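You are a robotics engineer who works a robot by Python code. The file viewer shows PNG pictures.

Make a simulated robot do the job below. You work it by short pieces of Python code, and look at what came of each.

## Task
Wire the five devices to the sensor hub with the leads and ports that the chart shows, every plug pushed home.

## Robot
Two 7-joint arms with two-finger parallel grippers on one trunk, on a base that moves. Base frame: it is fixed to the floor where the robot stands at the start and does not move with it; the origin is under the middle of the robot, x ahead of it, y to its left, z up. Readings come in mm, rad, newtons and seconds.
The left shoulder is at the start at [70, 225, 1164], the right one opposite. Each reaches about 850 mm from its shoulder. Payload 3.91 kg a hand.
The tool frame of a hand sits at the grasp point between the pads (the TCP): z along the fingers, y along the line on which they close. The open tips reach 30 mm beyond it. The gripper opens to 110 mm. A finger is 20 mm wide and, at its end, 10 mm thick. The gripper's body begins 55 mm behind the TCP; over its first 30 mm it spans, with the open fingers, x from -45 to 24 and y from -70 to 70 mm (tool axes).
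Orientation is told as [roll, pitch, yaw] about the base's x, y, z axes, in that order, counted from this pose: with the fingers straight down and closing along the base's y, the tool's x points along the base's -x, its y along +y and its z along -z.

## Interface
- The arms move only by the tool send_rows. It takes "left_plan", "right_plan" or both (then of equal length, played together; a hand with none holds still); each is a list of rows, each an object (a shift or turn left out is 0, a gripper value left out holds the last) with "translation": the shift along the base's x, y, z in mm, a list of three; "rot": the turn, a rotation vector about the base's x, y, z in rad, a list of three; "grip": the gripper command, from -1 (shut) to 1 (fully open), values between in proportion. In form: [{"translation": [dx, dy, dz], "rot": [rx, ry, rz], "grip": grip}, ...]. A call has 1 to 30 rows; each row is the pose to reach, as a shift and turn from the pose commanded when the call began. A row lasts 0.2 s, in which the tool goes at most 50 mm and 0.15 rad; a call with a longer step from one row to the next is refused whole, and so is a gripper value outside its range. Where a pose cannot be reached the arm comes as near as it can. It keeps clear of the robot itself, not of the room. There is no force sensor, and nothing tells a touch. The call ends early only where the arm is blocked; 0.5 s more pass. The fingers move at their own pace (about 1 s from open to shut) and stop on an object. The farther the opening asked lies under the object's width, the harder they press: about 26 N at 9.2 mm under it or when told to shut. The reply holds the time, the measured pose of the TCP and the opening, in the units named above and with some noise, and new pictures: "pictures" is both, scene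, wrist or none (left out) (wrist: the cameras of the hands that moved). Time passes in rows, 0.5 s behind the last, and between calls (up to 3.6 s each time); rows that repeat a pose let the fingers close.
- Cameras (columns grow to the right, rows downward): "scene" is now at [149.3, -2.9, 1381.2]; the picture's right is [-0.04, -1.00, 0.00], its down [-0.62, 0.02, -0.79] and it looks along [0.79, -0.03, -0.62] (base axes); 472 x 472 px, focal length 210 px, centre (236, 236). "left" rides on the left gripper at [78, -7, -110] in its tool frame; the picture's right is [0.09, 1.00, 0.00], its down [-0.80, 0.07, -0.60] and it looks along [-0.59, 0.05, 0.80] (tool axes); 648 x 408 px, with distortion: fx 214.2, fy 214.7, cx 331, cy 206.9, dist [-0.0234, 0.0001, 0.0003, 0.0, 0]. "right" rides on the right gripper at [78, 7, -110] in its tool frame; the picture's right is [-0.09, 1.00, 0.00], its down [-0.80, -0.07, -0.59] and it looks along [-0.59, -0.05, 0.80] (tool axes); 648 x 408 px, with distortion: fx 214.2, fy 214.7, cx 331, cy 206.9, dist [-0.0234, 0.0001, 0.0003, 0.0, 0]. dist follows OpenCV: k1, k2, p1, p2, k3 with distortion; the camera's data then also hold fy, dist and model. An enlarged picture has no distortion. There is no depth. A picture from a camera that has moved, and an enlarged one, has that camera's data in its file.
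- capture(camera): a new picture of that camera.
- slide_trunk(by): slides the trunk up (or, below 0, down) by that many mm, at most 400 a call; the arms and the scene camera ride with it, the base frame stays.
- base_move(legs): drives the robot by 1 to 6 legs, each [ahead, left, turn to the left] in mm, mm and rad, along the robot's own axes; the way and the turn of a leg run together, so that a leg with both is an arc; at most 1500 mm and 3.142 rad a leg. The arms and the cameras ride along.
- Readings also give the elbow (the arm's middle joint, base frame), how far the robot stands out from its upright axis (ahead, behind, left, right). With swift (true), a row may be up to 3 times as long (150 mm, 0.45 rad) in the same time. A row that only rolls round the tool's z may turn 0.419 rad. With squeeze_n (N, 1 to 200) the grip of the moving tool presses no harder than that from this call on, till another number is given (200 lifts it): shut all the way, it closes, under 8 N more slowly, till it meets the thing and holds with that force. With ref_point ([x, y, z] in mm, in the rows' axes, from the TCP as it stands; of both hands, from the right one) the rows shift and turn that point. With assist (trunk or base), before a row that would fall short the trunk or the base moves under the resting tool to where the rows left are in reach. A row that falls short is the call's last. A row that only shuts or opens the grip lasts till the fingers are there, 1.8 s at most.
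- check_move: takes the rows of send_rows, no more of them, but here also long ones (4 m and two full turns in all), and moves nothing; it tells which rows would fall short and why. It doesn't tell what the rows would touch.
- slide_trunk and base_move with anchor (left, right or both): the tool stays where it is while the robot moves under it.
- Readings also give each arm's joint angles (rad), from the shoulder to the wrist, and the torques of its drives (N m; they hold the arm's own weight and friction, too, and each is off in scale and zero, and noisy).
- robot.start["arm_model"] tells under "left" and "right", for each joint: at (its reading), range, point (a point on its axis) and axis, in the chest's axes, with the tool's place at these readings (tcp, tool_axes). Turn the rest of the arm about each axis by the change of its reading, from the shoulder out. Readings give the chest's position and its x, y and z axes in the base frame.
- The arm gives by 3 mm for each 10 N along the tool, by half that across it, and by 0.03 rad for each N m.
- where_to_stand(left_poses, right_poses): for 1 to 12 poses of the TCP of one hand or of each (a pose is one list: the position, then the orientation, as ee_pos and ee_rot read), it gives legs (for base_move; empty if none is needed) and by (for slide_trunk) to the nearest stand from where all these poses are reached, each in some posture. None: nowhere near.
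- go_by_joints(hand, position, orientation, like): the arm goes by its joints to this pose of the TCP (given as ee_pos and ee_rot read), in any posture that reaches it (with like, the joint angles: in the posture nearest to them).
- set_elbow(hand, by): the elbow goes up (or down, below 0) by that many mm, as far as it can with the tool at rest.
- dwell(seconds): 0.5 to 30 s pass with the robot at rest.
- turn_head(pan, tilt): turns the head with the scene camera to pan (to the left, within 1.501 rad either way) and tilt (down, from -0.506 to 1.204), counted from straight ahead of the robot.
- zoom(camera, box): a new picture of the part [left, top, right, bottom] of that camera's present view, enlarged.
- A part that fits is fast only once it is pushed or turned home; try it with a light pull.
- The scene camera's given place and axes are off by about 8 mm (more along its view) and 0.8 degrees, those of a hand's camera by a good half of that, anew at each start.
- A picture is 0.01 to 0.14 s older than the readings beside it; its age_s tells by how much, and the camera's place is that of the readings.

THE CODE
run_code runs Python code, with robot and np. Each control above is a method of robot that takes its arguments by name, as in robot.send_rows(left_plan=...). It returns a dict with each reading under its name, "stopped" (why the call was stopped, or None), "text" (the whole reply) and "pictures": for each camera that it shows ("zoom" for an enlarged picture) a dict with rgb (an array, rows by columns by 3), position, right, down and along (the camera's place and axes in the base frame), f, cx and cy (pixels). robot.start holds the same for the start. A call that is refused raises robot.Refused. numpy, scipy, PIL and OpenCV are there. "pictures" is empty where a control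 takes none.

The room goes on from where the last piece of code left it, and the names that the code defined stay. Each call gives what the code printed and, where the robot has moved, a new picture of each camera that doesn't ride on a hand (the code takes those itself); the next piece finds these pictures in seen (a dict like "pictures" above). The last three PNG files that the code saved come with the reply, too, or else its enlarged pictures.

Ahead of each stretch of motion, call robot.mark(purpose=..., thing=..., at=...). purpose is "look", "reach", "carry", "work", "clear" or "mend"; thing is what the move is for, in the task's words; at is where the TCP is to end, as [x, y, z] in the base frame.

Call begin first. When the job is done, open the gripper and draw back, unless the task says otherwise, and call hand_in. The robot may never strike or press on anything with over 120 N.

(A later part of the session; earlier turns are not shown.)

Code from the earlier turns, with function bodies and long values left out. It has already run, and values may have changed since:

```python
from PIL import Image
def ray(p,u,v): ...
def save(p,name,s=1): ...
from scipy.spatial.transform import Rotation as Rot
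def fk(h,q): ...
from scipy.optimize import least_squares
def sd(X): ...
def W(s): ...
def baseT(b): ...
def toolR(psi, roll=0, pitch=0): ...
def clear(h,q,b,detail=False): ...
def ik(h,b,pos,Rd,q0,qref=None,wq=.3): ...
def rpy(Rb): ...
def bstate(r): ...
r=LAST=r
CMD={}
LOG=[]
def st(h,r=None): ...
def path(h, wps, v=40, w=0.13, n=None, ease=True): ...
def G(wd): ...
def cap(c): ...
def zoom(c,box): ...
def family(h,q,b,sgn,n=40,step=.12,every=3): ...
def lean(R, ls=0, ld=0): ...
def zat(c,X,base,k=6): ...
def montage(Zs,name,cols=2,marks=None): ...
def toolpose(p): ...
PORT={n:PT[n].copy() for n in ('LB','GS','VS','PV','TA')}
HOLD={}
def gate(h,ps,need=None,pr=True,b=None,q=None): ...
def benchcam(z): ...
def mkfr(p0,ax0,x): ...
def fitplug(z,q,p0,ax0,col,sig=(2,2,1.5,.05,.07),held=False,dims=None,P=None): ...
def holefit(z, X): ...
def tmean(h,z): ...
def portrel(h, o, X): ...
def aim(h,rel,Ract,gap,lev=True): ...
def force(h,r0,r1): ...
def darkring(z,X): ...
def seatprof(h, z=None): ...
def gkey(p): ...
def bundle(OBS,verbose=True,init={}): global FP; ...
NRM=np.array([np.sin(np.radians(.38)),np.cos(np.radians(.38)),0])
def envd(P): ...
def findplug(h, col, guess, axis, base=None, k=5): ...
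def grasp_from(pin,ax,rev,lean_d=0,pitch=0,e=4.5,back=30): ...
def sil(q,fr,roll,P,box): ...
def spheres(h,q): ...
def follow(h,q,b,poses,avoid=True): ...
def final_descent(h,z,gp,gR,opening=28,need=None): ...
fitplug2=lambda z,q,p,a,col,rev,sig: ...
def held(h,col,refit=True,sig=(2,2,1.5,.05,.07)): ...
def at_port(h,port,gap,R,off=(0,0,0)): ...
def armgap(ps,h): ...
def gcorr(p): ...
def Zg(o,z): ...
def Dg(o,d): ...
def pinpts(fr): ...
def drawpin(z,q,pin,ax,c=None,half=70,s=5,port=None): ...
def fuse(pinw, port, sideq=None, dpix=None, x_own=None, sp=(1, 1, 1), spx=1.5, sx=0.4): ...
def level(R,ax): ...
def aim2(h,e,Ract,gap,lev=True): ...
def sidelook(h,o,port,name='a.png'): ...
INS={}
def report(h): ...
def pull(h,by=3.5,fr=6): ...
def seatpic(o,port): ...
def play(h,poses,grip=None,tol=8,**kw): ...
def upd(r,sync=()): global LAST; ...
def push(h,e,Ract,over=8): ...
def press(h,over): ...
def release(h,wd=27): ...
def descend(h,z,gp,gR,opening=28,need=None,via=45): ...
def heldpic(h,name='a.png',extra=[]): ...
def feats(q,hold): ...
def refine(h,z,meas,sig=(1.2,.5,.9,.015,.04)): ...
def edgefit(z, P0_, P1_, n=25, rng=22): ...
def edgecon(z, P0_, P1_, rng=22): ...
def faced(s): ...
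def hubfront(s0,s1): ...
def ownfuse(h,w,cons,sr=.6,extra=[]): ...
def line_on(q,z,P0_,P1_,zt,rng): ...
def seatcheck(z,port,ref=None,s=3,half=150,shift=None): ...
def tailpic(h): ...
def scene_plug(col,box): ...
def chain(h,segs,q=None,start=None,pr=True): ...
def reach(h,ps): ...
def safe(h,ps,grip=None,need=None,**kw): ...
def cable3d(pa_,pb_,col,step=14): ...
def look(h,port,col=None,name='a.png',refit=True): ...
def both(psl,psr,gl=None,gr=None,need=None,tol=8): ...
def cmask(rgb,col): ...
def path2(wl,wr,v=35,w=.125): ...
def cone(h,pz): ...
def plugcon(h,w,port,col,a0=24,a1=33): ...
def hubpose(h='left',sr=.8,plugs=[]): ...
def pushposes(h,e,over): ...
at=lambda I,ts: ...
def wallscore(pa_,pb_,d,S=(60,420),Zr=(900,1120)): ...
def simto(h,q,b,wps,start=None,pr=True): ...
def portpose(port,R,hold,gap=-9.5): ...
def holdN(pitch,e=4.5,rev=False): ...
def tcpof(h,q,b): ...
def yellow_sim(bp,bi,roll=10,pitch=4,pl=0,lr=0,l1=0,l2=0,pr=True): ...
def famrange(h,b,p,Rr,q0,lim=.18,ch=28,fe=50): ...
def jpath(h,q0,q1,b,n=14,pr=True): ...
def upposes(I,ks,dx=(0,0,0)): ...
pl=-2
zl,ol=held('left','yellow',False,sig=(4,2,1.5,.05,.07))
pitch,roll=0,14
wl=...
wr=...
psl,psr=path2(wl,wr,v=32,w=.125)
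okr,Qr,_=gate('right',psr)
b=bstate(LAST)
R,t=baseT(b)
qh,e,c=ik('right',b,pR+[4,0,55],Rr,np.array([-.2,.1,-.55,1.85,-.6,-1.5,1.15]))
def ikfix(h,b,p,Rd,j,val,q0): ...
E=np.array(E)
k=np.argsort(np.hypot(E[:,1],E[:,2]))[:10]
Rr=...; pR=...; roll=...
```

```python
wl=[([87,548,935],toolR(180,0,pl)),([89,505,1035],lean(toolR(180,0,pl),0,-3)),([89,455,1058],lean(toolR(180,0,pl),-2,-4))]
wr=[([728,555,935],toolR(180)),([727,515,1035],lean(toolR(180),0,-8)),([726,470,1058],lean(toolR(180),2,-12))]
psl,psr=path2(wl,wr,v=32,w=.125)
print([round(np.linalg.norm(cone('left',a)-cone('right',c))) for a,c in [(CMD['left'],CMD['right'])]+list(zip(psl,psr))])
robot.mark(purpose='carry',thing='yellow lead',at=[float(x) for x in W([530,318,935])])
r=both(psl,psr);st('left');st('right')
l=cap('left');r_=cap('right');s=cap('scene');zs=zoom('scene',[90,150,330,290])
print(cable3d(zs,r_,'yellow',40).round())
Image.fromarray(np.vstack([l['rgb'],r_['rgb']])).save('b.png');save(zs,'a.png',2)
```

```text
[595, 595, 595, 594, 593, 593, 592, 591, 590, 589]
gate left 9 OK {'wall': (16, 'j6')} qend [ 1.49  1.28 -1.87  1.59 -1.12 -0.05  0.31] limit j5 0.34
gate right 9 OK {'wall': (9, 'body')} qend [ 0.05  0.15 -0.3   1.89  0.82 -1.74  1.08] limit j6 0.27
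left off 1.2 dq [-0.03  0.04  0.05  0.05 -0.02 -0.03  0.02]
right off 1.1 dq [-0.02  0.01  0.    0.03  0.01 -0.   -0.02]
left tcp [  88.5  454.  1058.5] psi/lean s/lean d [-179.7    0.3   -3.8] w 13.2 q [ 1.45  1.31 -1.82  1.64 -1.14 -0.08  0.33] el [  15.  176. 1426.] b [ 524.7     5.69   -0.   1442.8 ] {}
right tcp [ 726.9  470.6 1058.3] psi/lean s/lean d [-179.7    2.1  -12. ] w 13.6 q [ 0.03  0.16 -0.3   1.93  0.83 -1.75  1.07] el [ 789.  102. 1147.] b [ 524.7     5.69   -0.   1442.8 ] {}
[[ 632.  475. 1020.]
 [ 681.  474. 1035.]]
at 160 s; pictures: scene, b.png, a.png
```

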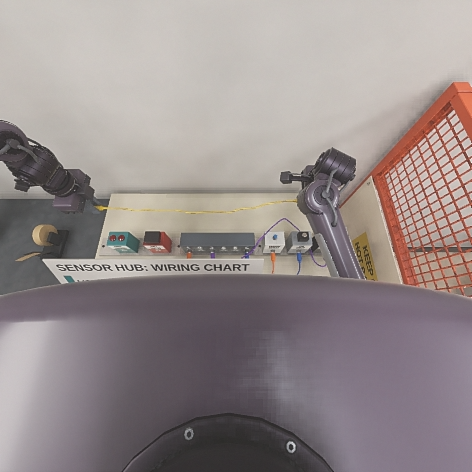

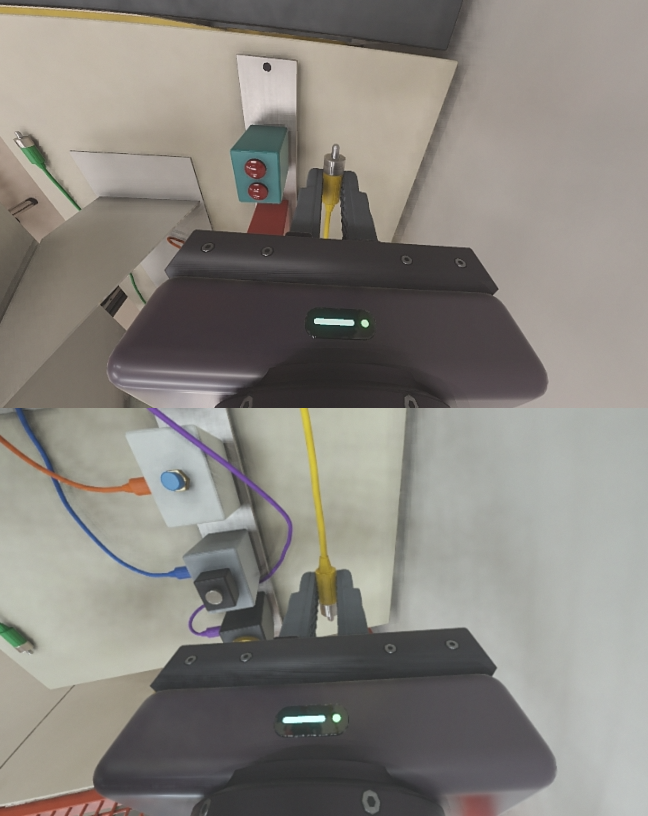

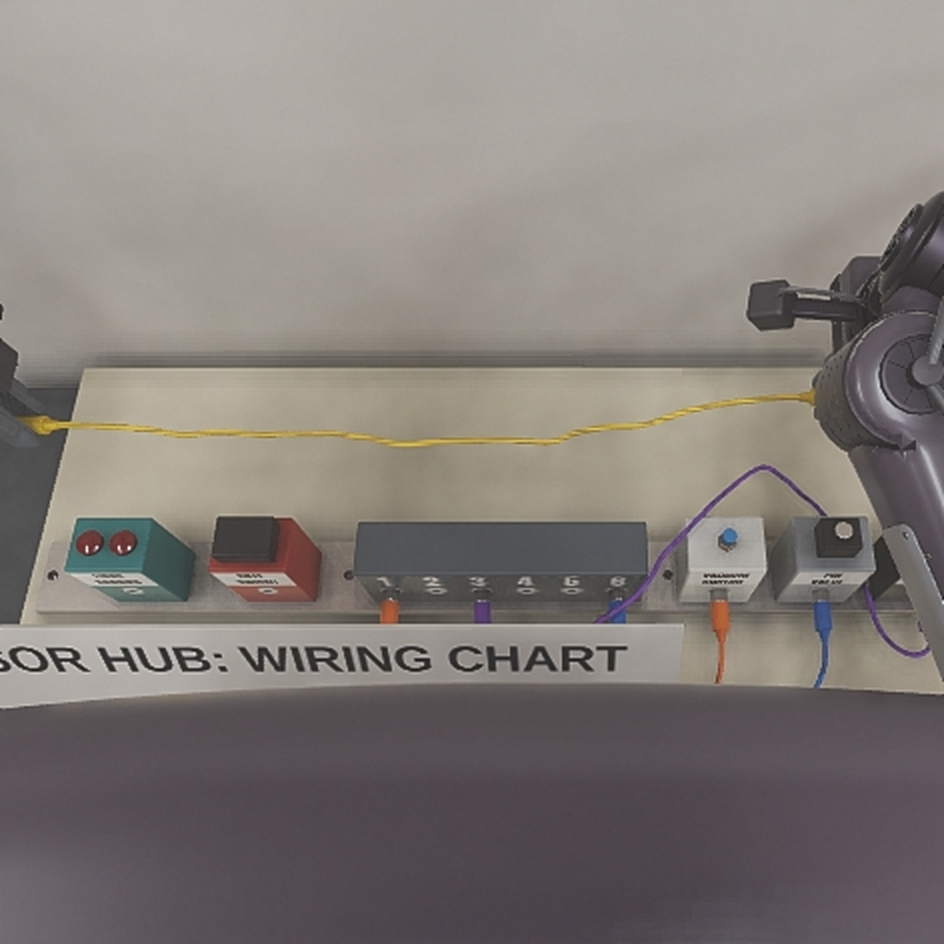

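```python
def leadprof(z,col,A_,B_,step=30):
    m=(cmask(z['rgb'],col)>.5);q=benchcam(z);n=np.cross(B_-A_,[0,0,1.]);out=[]
    for u in range(5,m.shape[1],step):
        v=np.nonzero(m[:,u])[0]
        if len(v):
            o,d=ray(q,u,v.mean());out.append(o+d*((A_-o)@n)/(d@n))
    return np.array(out).round()
print(leadprof(zs,'yellow',cone('left',CMD['left']),cone('right',CMD['right'])).tolist())
wl=[([89,335,1055],lean(toolR(180,0,pl),-3,-2)),([100,300,1040],lean(toolR(160,0,pl),-6,0)),([122,296,1005],lean(toolR(100,0,pl),-6,0))]
wr=[([724,378,1055],lean(toolR(180),5,-13)),([708,348,1042],lean(toolR(196),6,-12)),([640,335,1015],lean(toolR(243),7,-8))]
psl,psr=path2(wl,wr,v=32,w=.125);print(len(psl))
print([round(np.linalg.norm(cone('left',a)-cone('right',c))) for a,c in [(CMD['left'],CMD['right'])]+list(zip(psl,psr))])
okl,Ql,_=gate('left',psl);okr,Qr,_=gate('right',psr);b=bstate(LAST);R,t=baseT(b)
print([(R@fk('right',q)[0][3]+t).round().tolist() for q in Qr[::3]])
RrH=lean(toolR(-90.4,0,1),10,0);pR,_=at_port('right',PORT['H5'],5,RrH)
for j5 in(-.75,-.9,-1.05):
    qh,e=ikfix('right',b,pR+[2,0,52],RrH,4,j5,[-.3,0,-.45,1.9,j5,-1.57,1.]);print(qh,fk('right',qh)[0][3].round());jpath('right',Qr[-1],qh,b);simto('right',qh,b,[(pR,RrH),(pR+NRM*24,RrH)])
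```

```text
[[119.0, 457.0, 1028.0], [163.0, 458.0, 1020.0], [205.0, 460.0, 1005.0], [254.0, 461.0, 1003.0], [303.0, 463.0, 1000.0], [350.0, 464.0, 990.0], [399.0, 465.0, 977.0], [450.0, 467.0, 979.0], [502.0, 469.0, 972.0], [553.0, 470.0, 995.0], [602.0, 472.0, 1009.0], [649.0, 473.0, 1028.0], [696.0, 474.0, 1035.0]]
17
[589, 589, 588, 588, 588, 584, 575, 566, 558, 549, 541, 533, 526, 519, 513, 507, 502, 500]
gate left 17 OK {'chart': (30, 'j6')} qend [ 1.28  1.63 -1.96  1.99 -0.87 -0.16 -1.12] limit j5 0.33
gate right 17 OK {'chart': (36, 'cam')} qend [-0.39  0.14 -0.44  2.16  0.52 -1.57  0.41] limit j6 0.27
[[790.0, 100.0, 1146.0], [795.0, 32.0, 1149.0], [783.0, -15.0, 1158.0], [778.0, -25.0, 1161.0], [779.0, -25.0, 1161.0], [782.0, -21.0, 1160.0]]
[-0.28 -0.08 -0.38  1.9  -0.75 -1.59  1.09] [   1. -194. -292.]
jpath {'chart': (25, 'cam'), 'gus': (17, 'cam')} [[640.0, 335.0, 1015.0], [612.0, 339.0, 1006.0], [584.0, 338.0, 998.0], [557.0, 331.0, 991.0], [533.0, 321.0, 986.0]]
right 5 OK err 0.0 q [-0.15  0.   -0.43  1.69 -0.7  -1.43  1.13] el [ 743.   47. 1144.] lim j2 0.34 {'chart': (29, 'cam'), 'gus': (14, 'cam'), 'dev': (19, 'body')}
[-0.27 -0.11 -0.34  1.88 -0.9  -1.6   1.21] [   5. -187. -292.]
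jpath {'chart': (25, 'cam'), 'gus': (17, 'cam')} [[640.0, 335.0, 1015.0], [611.0, 340.0, 1006.0], [583.0, 339.0, 998.0], [556.0, 333.0, 991.0], [533.0, 321.0, 986.0]]
right 5 OK err 0.0 q [-0.12  0.02 -0.43  1.67 -0.83 -1.41  1.27] el [ 747.   56. 1143.] lim j2 0.32 {'chart': (29, 'cam'), 'gus': (14, 'cam'), 'dev': (19, 'body')}
[-0.26 -0.13 -0.31  1.86 -1.05 -1.61  1.32] [  10. -179. -291.]
jpath {'chart': (25, 'cam'), 'gus': (17, 'cam')} [[640.0, 335.0, 1015.0], [610.0, 342.0, 1006.0], [581.0, 341.0, 998.0], [555.0, 334.0, 991.0], [532.0, 321.0, 986.0]]
right 5 OK err 0.0 q [-0.09  0.03 -0.44  1.65 -0.96 -1.4   1.4 ] el [ 751.   66. 1143.] lim j2 0.30 {'chart': (29, 'cam'), 'gus': (14, 'cam'), 'dev': (19, 'body')}
at 160 s; pictures: none, as the robot has not moved
```

```python
wl=[([88,318,1055],lean(toolR(180,0,pl),-4,-1)),([100,298,1040],lean(toolR(160,0,pl),-7,0)),([122,298,1003],lean(toolR(100,0,pl),-7,0))]
wr=[([724,368,1055],lean(toolR(180),5,-13)),([708,344,1045],lean(toolR(196),6,-12)),([640,332,1022],lean(toolR(243),7,-8))]
psl,psr=path2(wl,wr,v=32,w=.125)
print([round(np.linalg.norm(cone('left',a)-cone('right',c))) for a,c in [(CMD['left'],CMD['right'])]+list(zip(psl,psr))])
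r=both(psl,psr);st('left');st('right')
b=bstate(LAST);qh,e=ikfix('right',b,pR+[2,0,52],RrH,4,-.85,[-.3,0,-.45,1.9,-.85,-1.57,1.]);print(qh);jpath('right',np.array(LAST['right_joint angles']),qh,b)
l=cap('left');r_=cap('right');zs=zoom('scene',[90,170,330,290])
Image.fromarray(np.vstack([l['rgb'],r_['rgb']])).resize((972,1224),Image.LANCZOS).save('b.png');save(zs,'a.png',2)
```

```text
[589, 589, 589, 589, 588, 588, 582, 573, 564, 555, 547, 539, 532, 525, 518, 512, 506, 501, 499]
gate left 18 OK {'chart': (34, 'j6')} qend [ 1.28  1.62 -1.96  1.98 -0.86 -0.13 -1.13] limit j5 0.33
gate right 18 OK {'chart': (31, 'cam')} qend [-0.38  0.16 -0.46  2.18  0.53 -1.59  0.42] limit j4 0.26
left off 1.8 dq [-0.13  0.03  0.12  0.04  0.01 -0.02  0.01]
right off 2.5 dq [-0.02  0.01  0.    0.03  0.01  0.   -0.02]
left tcp [ 123.7  297.8 1002.3] psi/lean s/lean d [100.3  -6.6  -2.2] w 13.2 q [ 1.16  1.65 -1.84  2.02 -0.85 -0.15 -1.11] el [  -1.   76. 1436.] b [ 524.7     5.69   -0.   1439.5 ] {'chart': (26, 'j6')}
right tcp [ 639.3  331.4 1019.7] psi/lean s/lean d [-117.1    7.2   -8. ] w 13.6 q [-0.4   0.17 -0.46  2.21  0.54 -1.59  0.4 ] el [ 789.  -22. 1159.] b [ 524.7     5.69   -0.   1439.5 ] {'chart': (30, 'cam')}
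[-0.28 -0.11 -0.35  1.9  -0.85 -1.61  1.16]
jpath {'chart': (25, 'cam'), 'gus': (17, 'cam')} [[642.0, 328.0, 1023.0], [615.0, 334.0, 1012.0], [586.0, 335.0, 1002.0], [559.0, 330.0, 993.0], [533.0, 321.0, 986.0]]
at 165 s; pictures: scene, b.png, a.png
```

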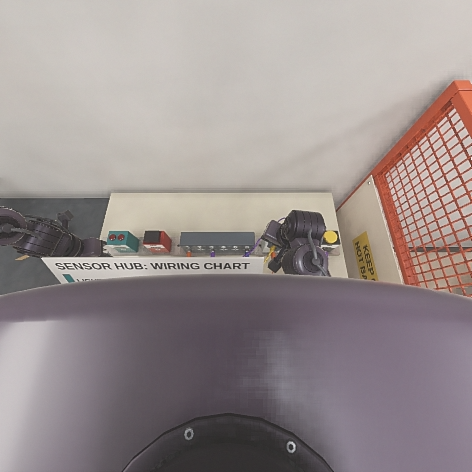

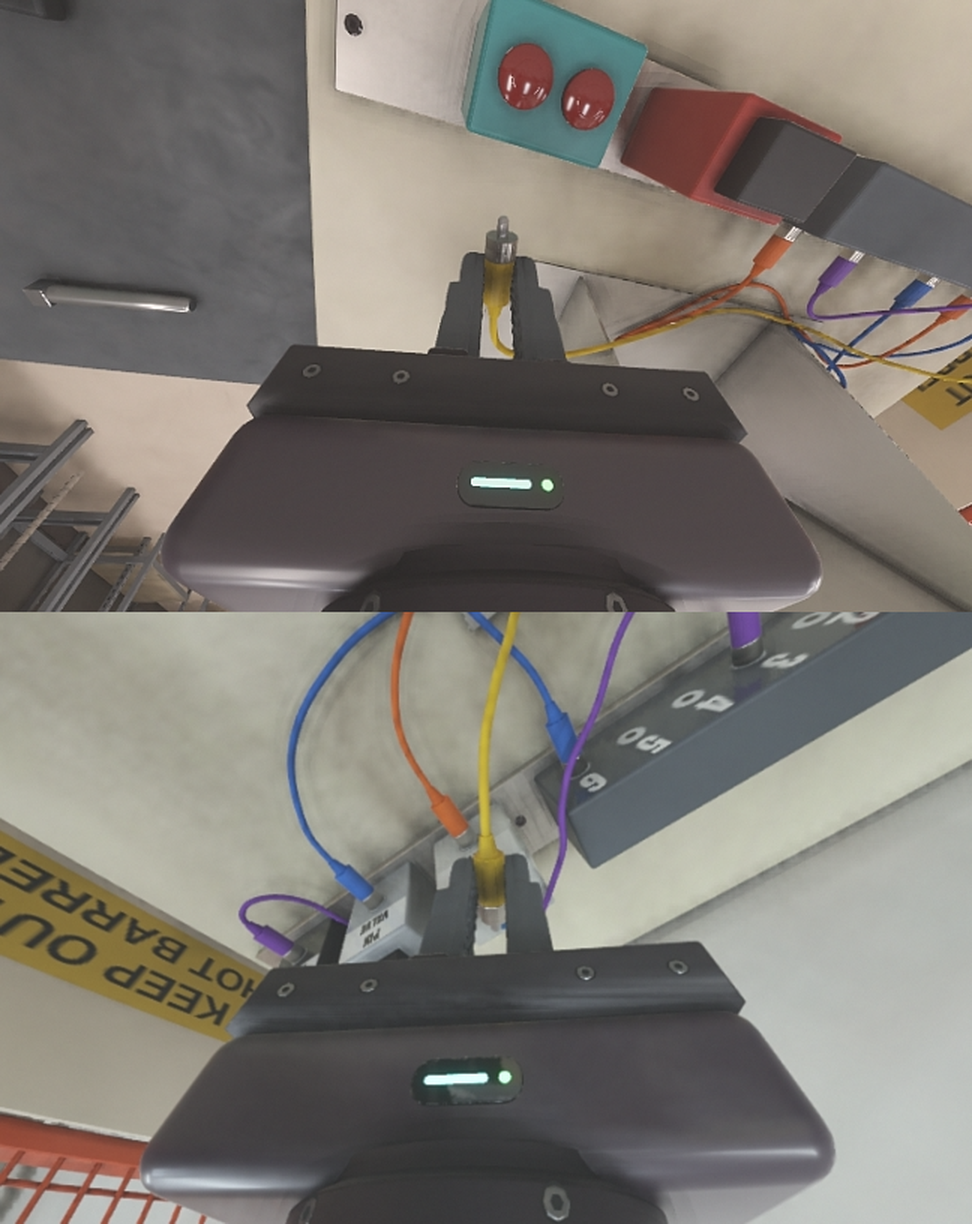

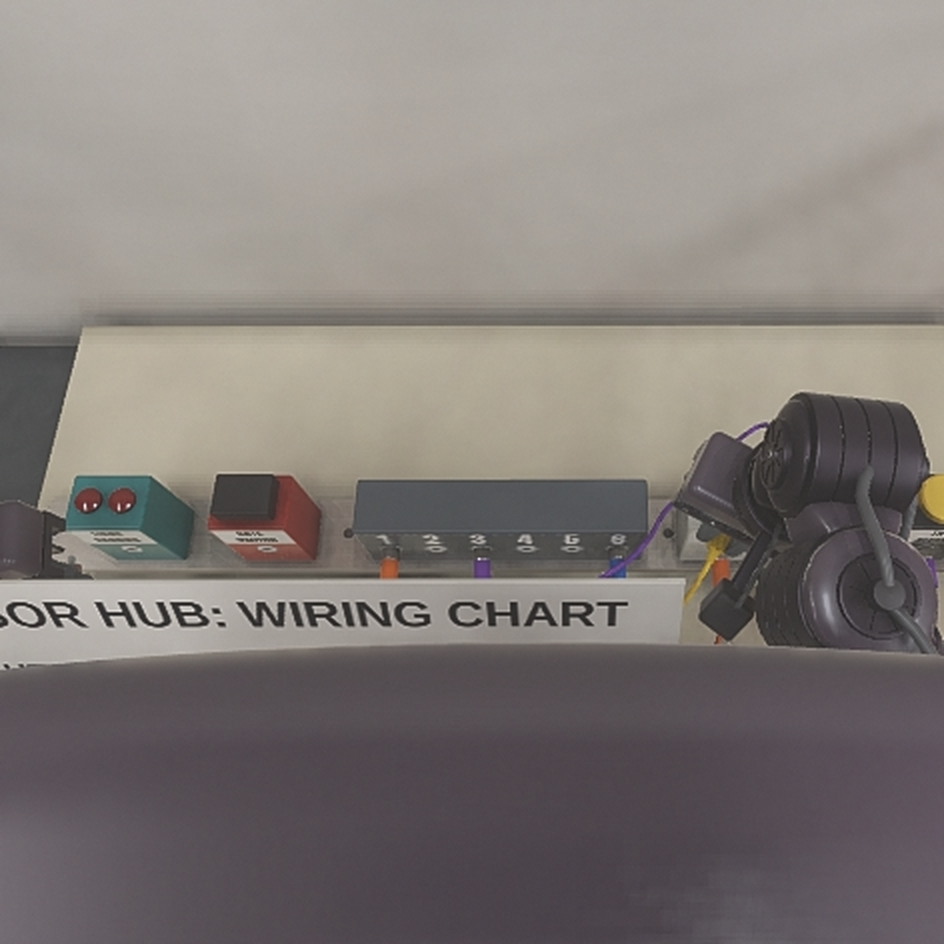

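```python
CAL3=dict(w=l,LB=zat('left',[130,380,962],l,3.5),GS=zat('left',[250,378,962],l,4),hub=zat('left',[360,360,951],l,4))
tgt=pR+[2,0,52]
r=robot.go_by_joints(hand='right',position=[float(x) for x in W(tgt)],orientation=[float(x) for x in rpy(RrH)],like=[float(x) for x in qh]);upd(r);CMD['right']=(tgt,RrH);st('right');st('left')
r_=cap('right');l=cap('left');z1=zat('right',PORT['H5']-25*NRM,r_,2.5)
Image.fromarray(np.vstack([np.hstack([l['rgb'],r_['rgb']]),np.hstack([CAL3['LB']['rgb'][:408],z1['rgb'][:408]])])).save('a.png')
```

```text
right tcp [525.3 316.  983.5] psi/lean s/lean d [-90.8  10.   -0.8] w 13.6 q [-0.3  -0.09 -0.36  1.92 -0.79 -1.61  1.11] el [ 713.    4. 1152.] b [ 524.7     5.69   -0.   1439.5 ] {'chart': (20, 'cam'), 'gus': (19, 'cam')}
left tcp [ 123.8  297.9 1002.2] psi/lean s/lean d [100.3  -6.5  -2.2] w 13.2 q [ 1.16  1.65 -1.84  2.02 -0.85 -0.15 -1.11] el [  -1.   76. 1436.] b [ 524.7     5.69   -0.   1439.5 ] {'chart': (25, 'j6')}
at 167 s; pictures: scene, a.png
```

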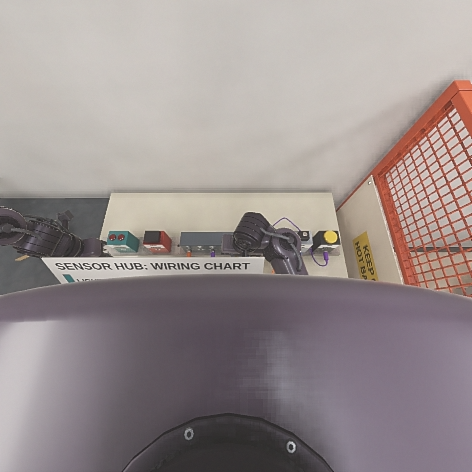

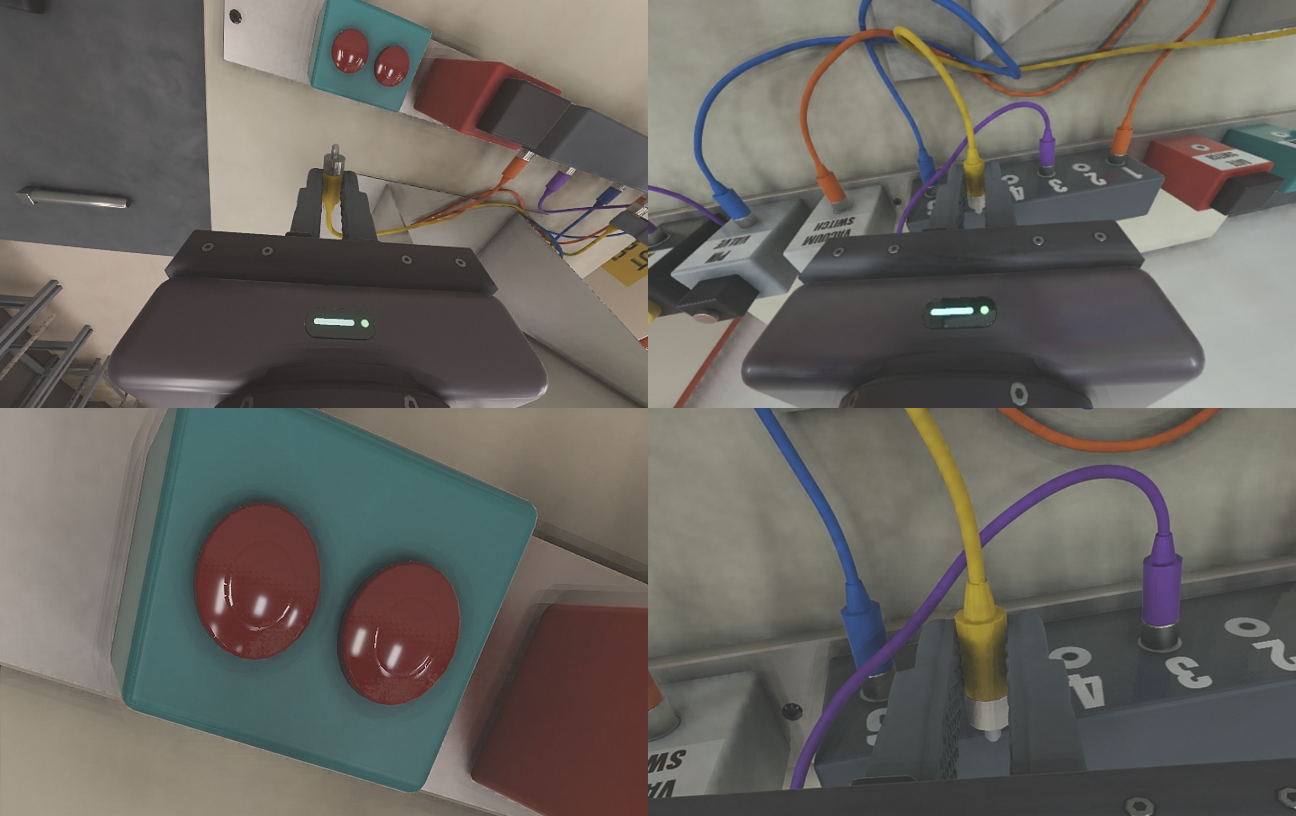

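```python
RlB=lean(toolR(89.6,0,-1.8),-5,0);print(RlB@HOLD['left'][1]);pL,_=at_port('left',PORT['LB'],4,RlB)
ps=path('left',[(pL+[0,-6,35],lean(toolR(92,0,-1.8),-5.5,0)),(pL,RlB)],v=25,w=.1)
robot.mark(purpose='carry',thing='yellow plug to the LIGHT BARRIER',at=[float(x) for x in W(pL)])
safe('left',ps);st('left')
zl=heldpic('left','b.png');z,q,pinw,Rl,w=sidelook('left','right','LB')
```

```text
[ 0.  1. -0.]
gate left 5 OK {'chart': (37, 'j6'), 'dev': (26, 'body')} qend [ 1.08  1.4  -1.91  1.78 -0.71 -0.16 -1.29] limit j4 0.55
 dq [-0.02  0.02  0.02  0.04  0.01 -0.03  0.01]
left tcp [128.4 321.2 934.6] psi/lean s/lean d [89.8 -5.  -1.9] w 13.2 q [ 1.05  1.42 -1.89  1.81 -0.7  -0.18 -1.28] el [   9.  134. 1403.] b [ 524.7     5.69   -0.   1439.5 ] {'chart': (36, 'j5'), 'dev': (32, 'body')}
port-pin by readings [-0.98  5.76 -0.06]
at 169 s; pictures: scene, b.png, a.png
```

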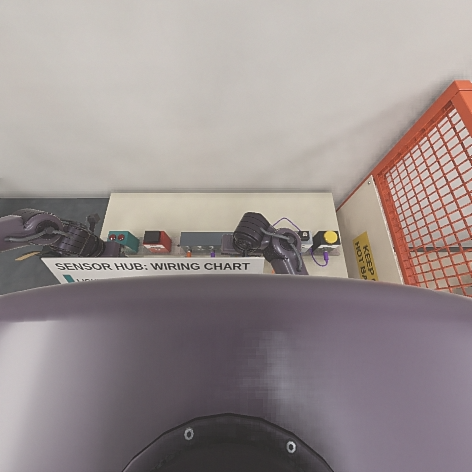

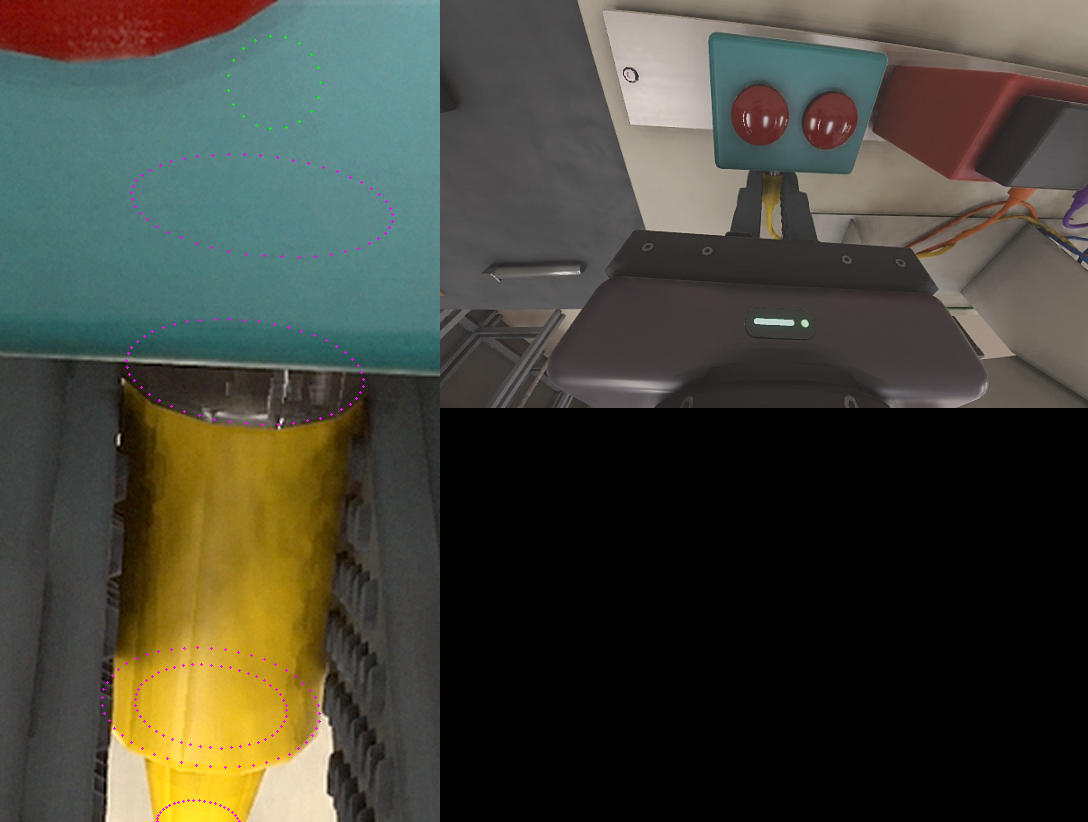

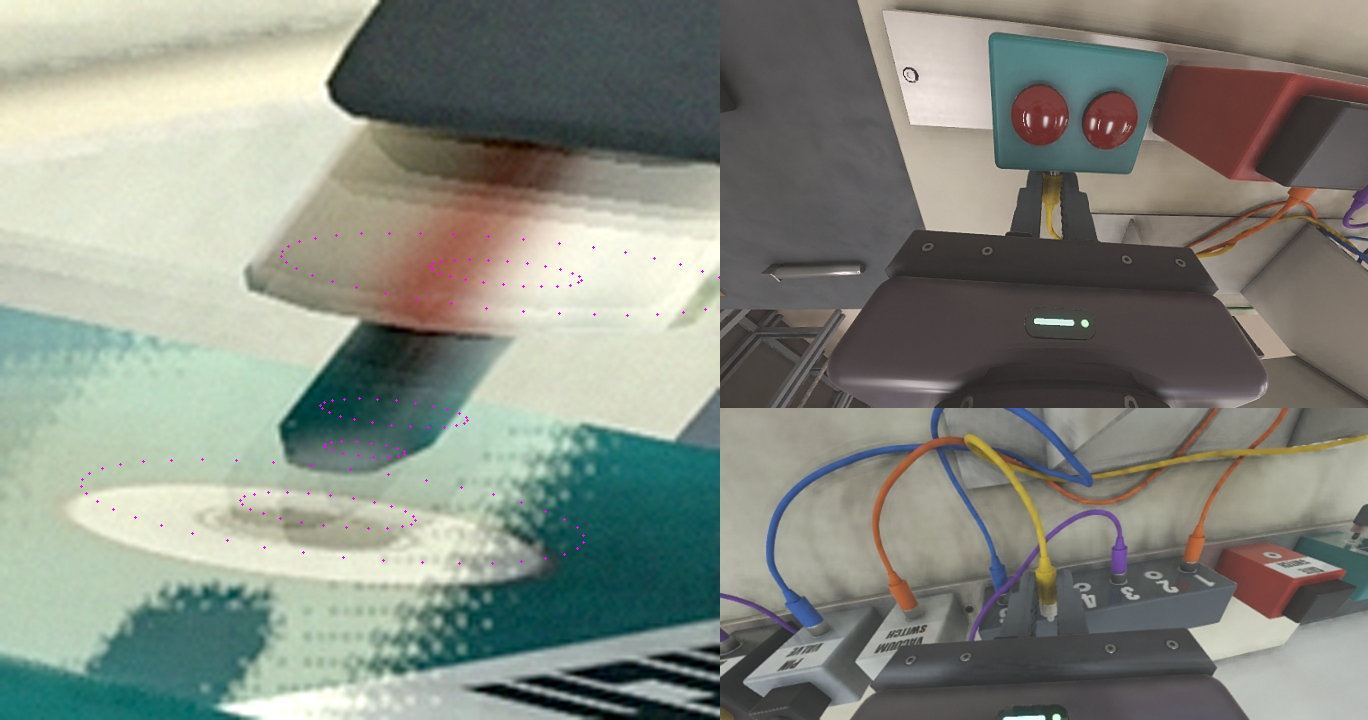

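```python
def boxmid(h,w,port,half,zt,d0=362,d1=398,rng=26,pr=True):
    s0=PORT[port][0];out=[];Zs=[]
    for sg in(-1,1):
        z_=zat(h,[s0+sg*half,(d0+d1)/2-2,zt],w,4);Zs.append(z_);E=line_on(benchcam(z_),z_,[s0+sg*half,d0,zt],[s0+sg*half+.2,d1,zt],zt,rng)
        s_=E[:,0]-(E[:,1]-PORT[port][1])*NRM[0]/NRM[1];m=np.median(s_);k=np.abs(s_-m)<.25;out.append(s_[k].mean()-toolpose(z_)[0][0])
        if pr: print('edge',sg,round(s_[k].mean(),2),'inl',k.sum(),'slope',np.polyfit(E[k,1],s_[k],1)[0].round(4),'cam',benchcam(z_)['position'])
    return np.mean(out),out[1]-out[0],Zs
mid,wd,Zs=boxmid('left',w,'LB',31.5,962);tl,Rl=toolpose(w);x_own=mid-(Rl@HOLD['left'][0])[0]
print('width',wd,'x_own',x_own)
e=fuse(pinw,PORT['LB'],q,(-3,-.25),x_own);print('port-pin',e,'lateral',e-NRM*(e@NRM),'gap',e@NRM-2.2,'axis',Rl@HOLD['left'][1])
montage(Zs,'a.png',marks=[[129.8-31.5,380,962],[129.8+31.5,380,962]])
```

```text
edge -1 97.04 inl 25 slope -0.0007 cam [ 111.02  399.78 1053.03]
edge 1 162.15 inl 25 slope 0.004 cam [ 111.02  399.78 1053.03]
width 65.1142581772685 x_own -1.1849799183706127
px/mm [[-3.8, 0.7], [-3.6, 4.6], [6.1, 1.3]]
pin correction [ 0.2   0.02 -0.33] +- [0.36 0.29 0.3 ]
port-pin [-1.18  5.73  0.28] lateral [-1.22  0.01  0.28] gap 3.5246949362664015 axis [0. 1. 0.]
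at 169 s; pictures: a.png
```

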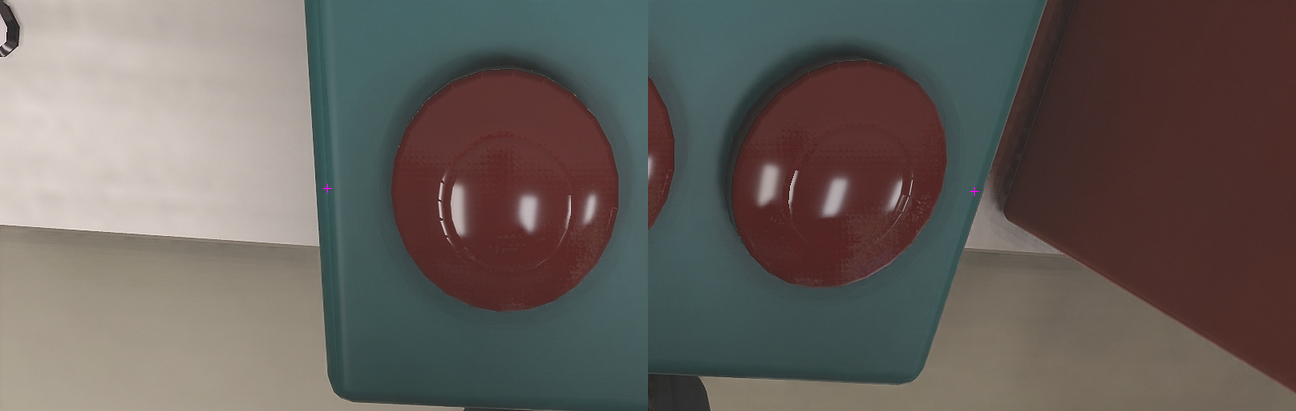

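```python
robot.mark(purpose='work',thing='yellow plug into the LIGHT BARRIER',at=[float(x) for x in W(CMD['left'][0]+13*NRM)])
pp=pushposes('left',e,10.5);IL=INS['left']
safe('left',at(IL,[-12.3,-10.5,-7.5,-4.5]),need=dict(dev=-2));report('left')
z,q,pinw,Rl,w=sidelook('left','right','LB')
```

```text
gate left 4 OK {'chart': (46, 'j5'), 'dev': (22, 'body')} qend [ 1.07  1.38 -1.88  1.76 -0.73 -0.15 -1.29] limit j3 0.68
 dq [-0.01  0.02 -0.    0.04  0.01 -0.02  0.01]
force [ 0.03  4.04 -0.24] pin [129.44 355.77 910.53] cmd-seat -4.499999999999981 w 13.2
port-pin by readings [ 0.36  0.26 -0.69]
at 170 s; pictures: scene, a.png
```

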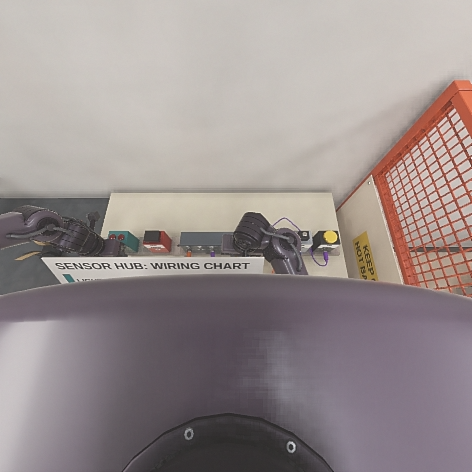

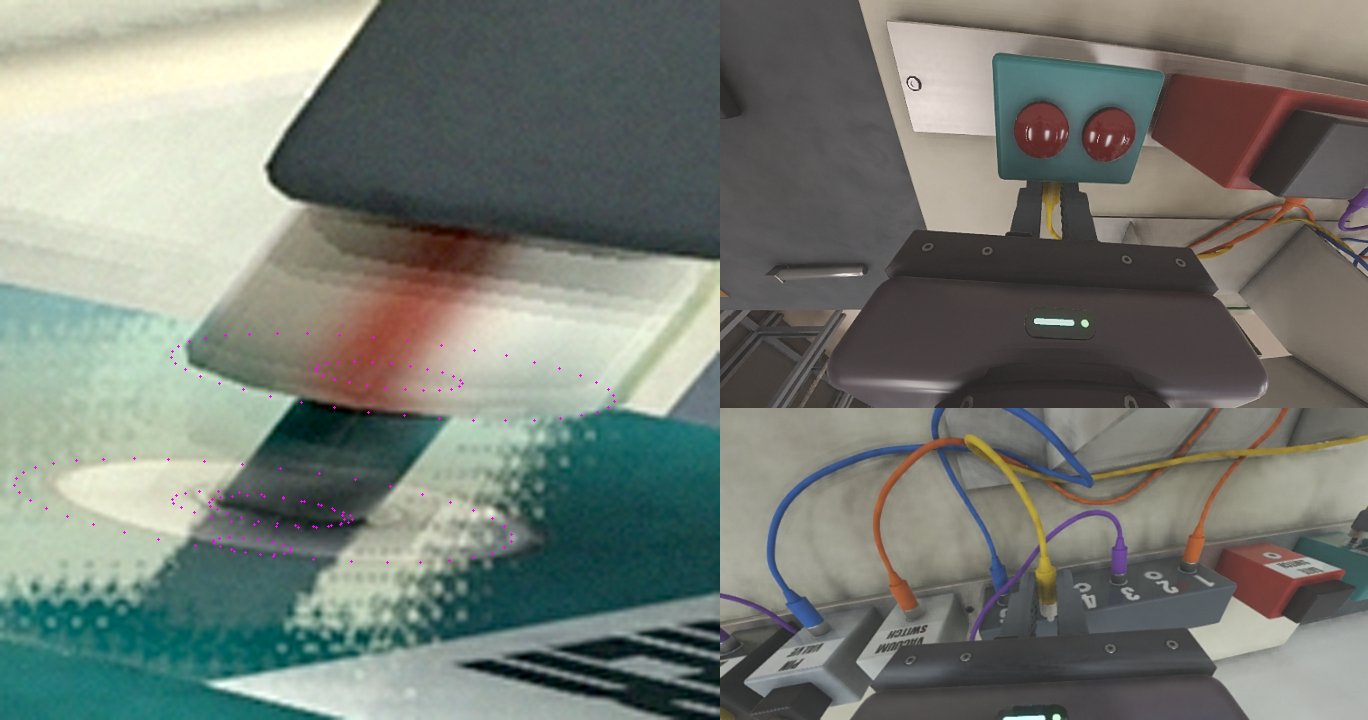

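```python
safe('left',at(IL,[-1.5,2,5.5,9,11]),need=dict(dev=-2),tol=20);report('left')
z,q,pinw,Rl,w=sidelook('left','right','LB');zl=heldpic('left','b.png')
```

```text
gate left 5 OK {'chart': (54, 'fa'), 'dev': (20, 'body')} qend [ 1.08  1.35 -1.87  1.71 -0.75 -0.13 -1.28] limit j3 0.69
 dq [-0.01  0.03 -0.    0.04 -0.   -0.02  0.01]
force [-1.49 13.38 -0.5 ] pin [130.47 363.36 910.47] cmd-seat 10.999999999999979 w 13.2
port-pin by readings [-0.67 -7.33 -0.62]
at 171 s; pictures: scene, a.png, b.png
```

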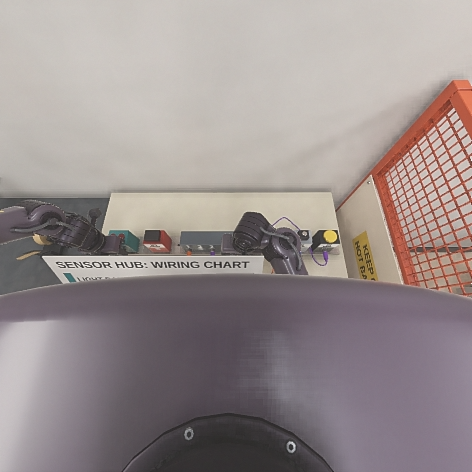

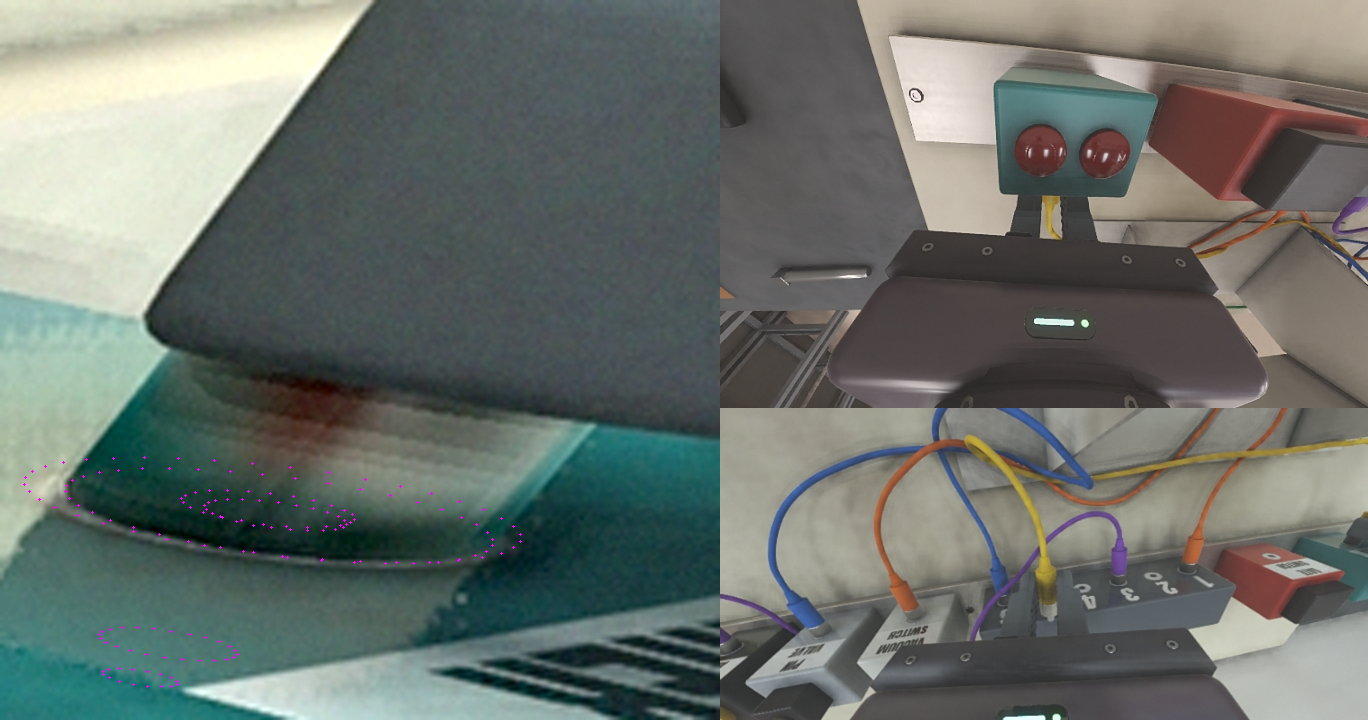

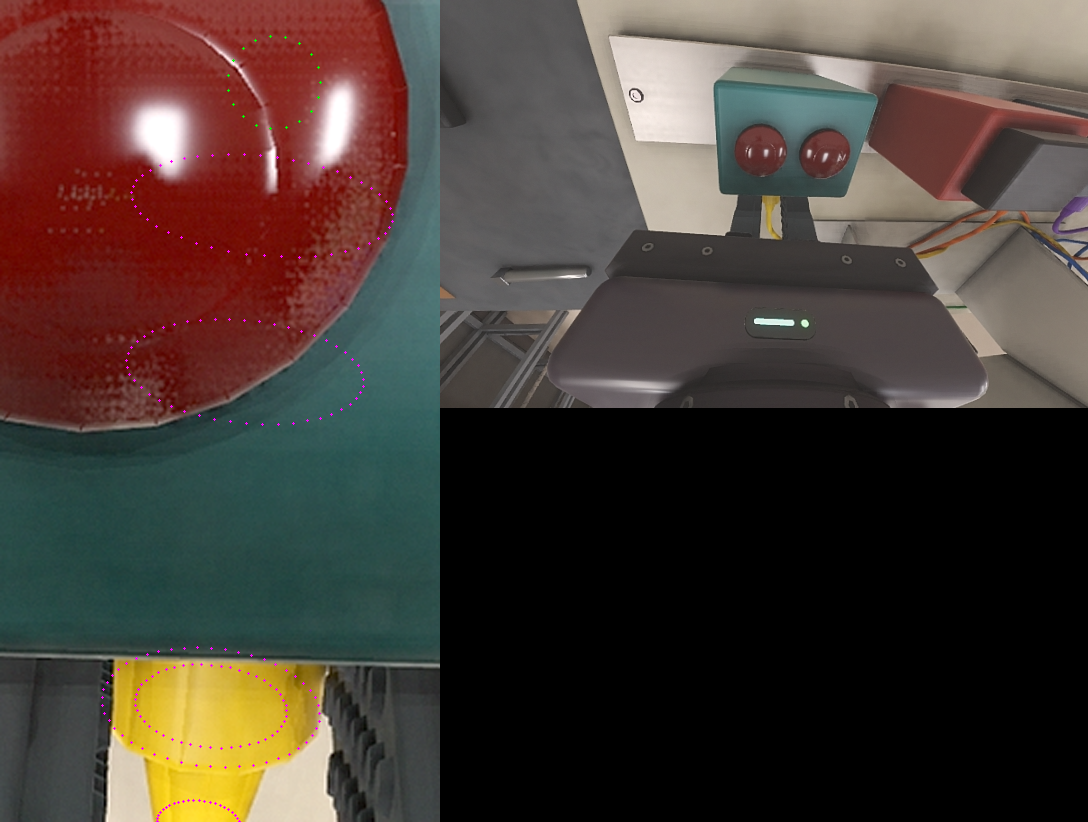

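```python
pull('left',4.5,8)
z,q,pinw,Rl,w=sidelook('left','right','LB');zl=heldpic('left','b.png')
```

```text
gate left 4 OK {'chart': (52, 'j5'), 'dev': (20, 'body')} qend [ 1.06  1.39 -1.87  1.76 -0.74 -0.15 -1.29] limit j3 0.69
 dq [-0.01  0.01  0.    0.03  0.02 -0.02  0.01]
force [-0.23 -4.34  2.18] pin [131.04 362.64 909.85] cmd-seat -4.499999999999981 w 13.2
port-pin by readings [-1.25 -6.61 -0.01]
at 172 s; pictures: scene, a.png, b.png
```

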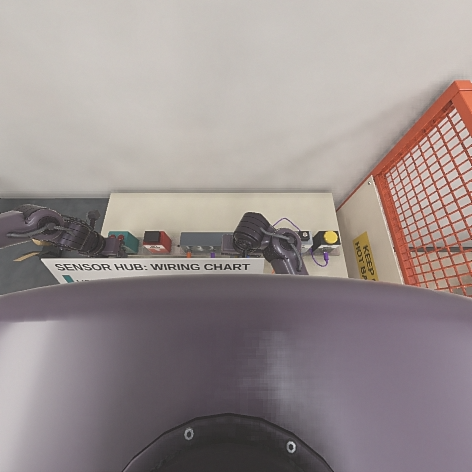

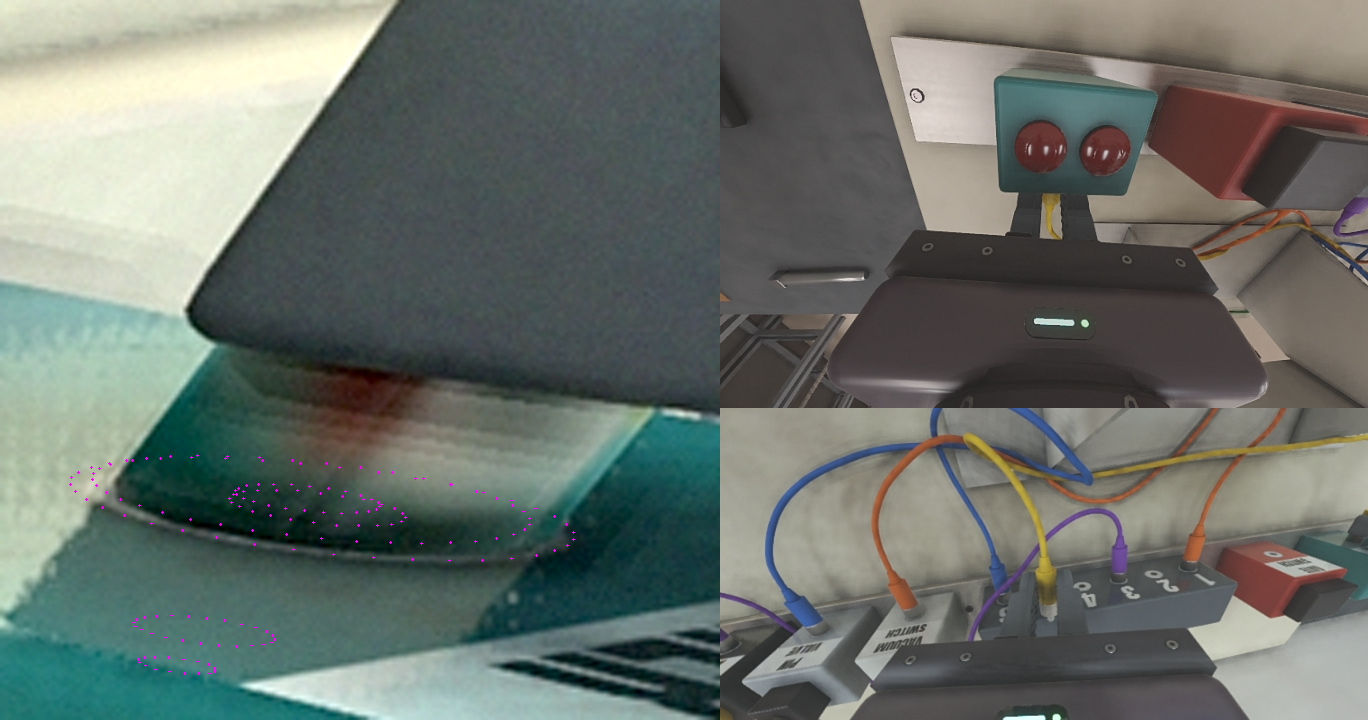

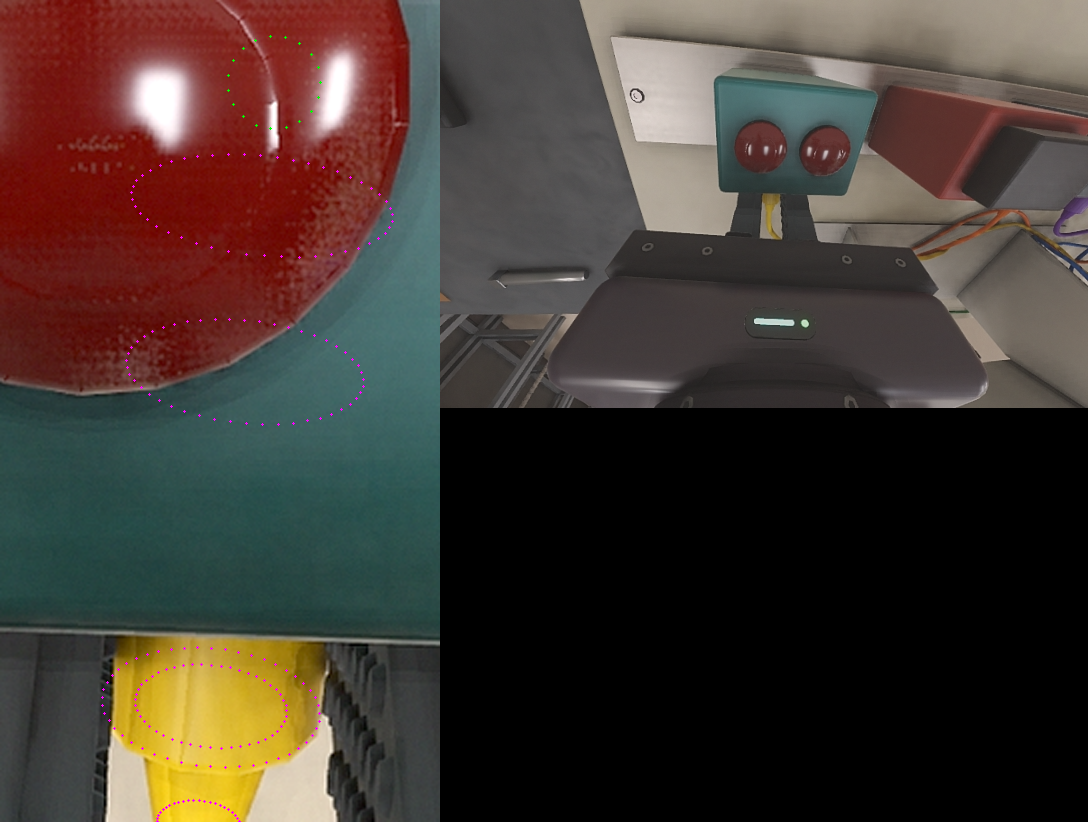

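```python
psl=upposes(IL,(0,0,0,0,10,34,64,90,105),(-8,-8,0))
robot.mark(purpose='clear',thing='yellow plug in the LIGHT BARRIER',at=[float(x) for x in W(psl[-1][0])])
safe('left',psl,grip=[None]+[G(27)]*8,need=dict(dev=-2));st('left');st('right')
r_=cap('right');l=cap('left');zA=zat('right',PORT['LB']-20*NRM,r_,6);zB=zat('right',PORT['H5']-25*NRM,r_,2.5);zC=zat('left',PORT['H5']-25*NRM,l,4)
Pp=cable3d(zB,zC,'purple',25);print(Pp.round().tolist())
montage([zA,zB,zC,l],'a.png')
```

```text
gate left 9 OK {'chart': (49, 'j6'), 'dev': (21, 'body')} qend [ 1.22  1.64 -1.74  1.98 -1.03 -0.1  -1.28] limit j5 0.43
 dq [-0.04  0.02  0.04  0.03  0.01 -0.01  0.01]
left tcp [ 109.   322.7 1039.7] psi/lean s/lean d [89.9 -5.  -1.8] w 27.4 q [ 1.18  1.66 -1.7   2.01 -1.03 -0.11 -1.27] el [  -4.   74. 1439.] b [ 524.7     5.69   -0.   1439.  ] {'chart': (43, 'j6')}
right tcp [525.1 315.8 983.6] psi/lean s/lean d [-90.8  10.   -0.8] w 13.6 q [-0.3  -0.09 -0.36  1.92 -0.79 -1.61  1.11] el [ 714.    7. 1149.] b [ 524.7     5.69   -0.   1439.  ] {'chart': (21, 'cam'), 'gus': (19, 'cam')}
[[562.0, 338.0, 916.0], [550.0, 323.0, 931.0], [542.0, 318.0, 928.0], [535.0, 314.0, 924.0], [529.0, 309.0, 921.0], [521.0, 302.0, 915.0], [506.0, 293.0, 912.0], [498.0, 290.0, 910.0], [487.0, 285.0, 909.0], [478.0, 283.0, 909.0], [468.0, 282.0, 909.0], [461.0, 284.0, 909.0], [455.0, 288.0, 920.0], [461.0, 315.0, 948.0], [461.0, 315.0, 948.0], [458.0, 307.0, 942.0], [454.0, 296.0, 931.0]]
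at 174 s; pictures: scene, a.png
```

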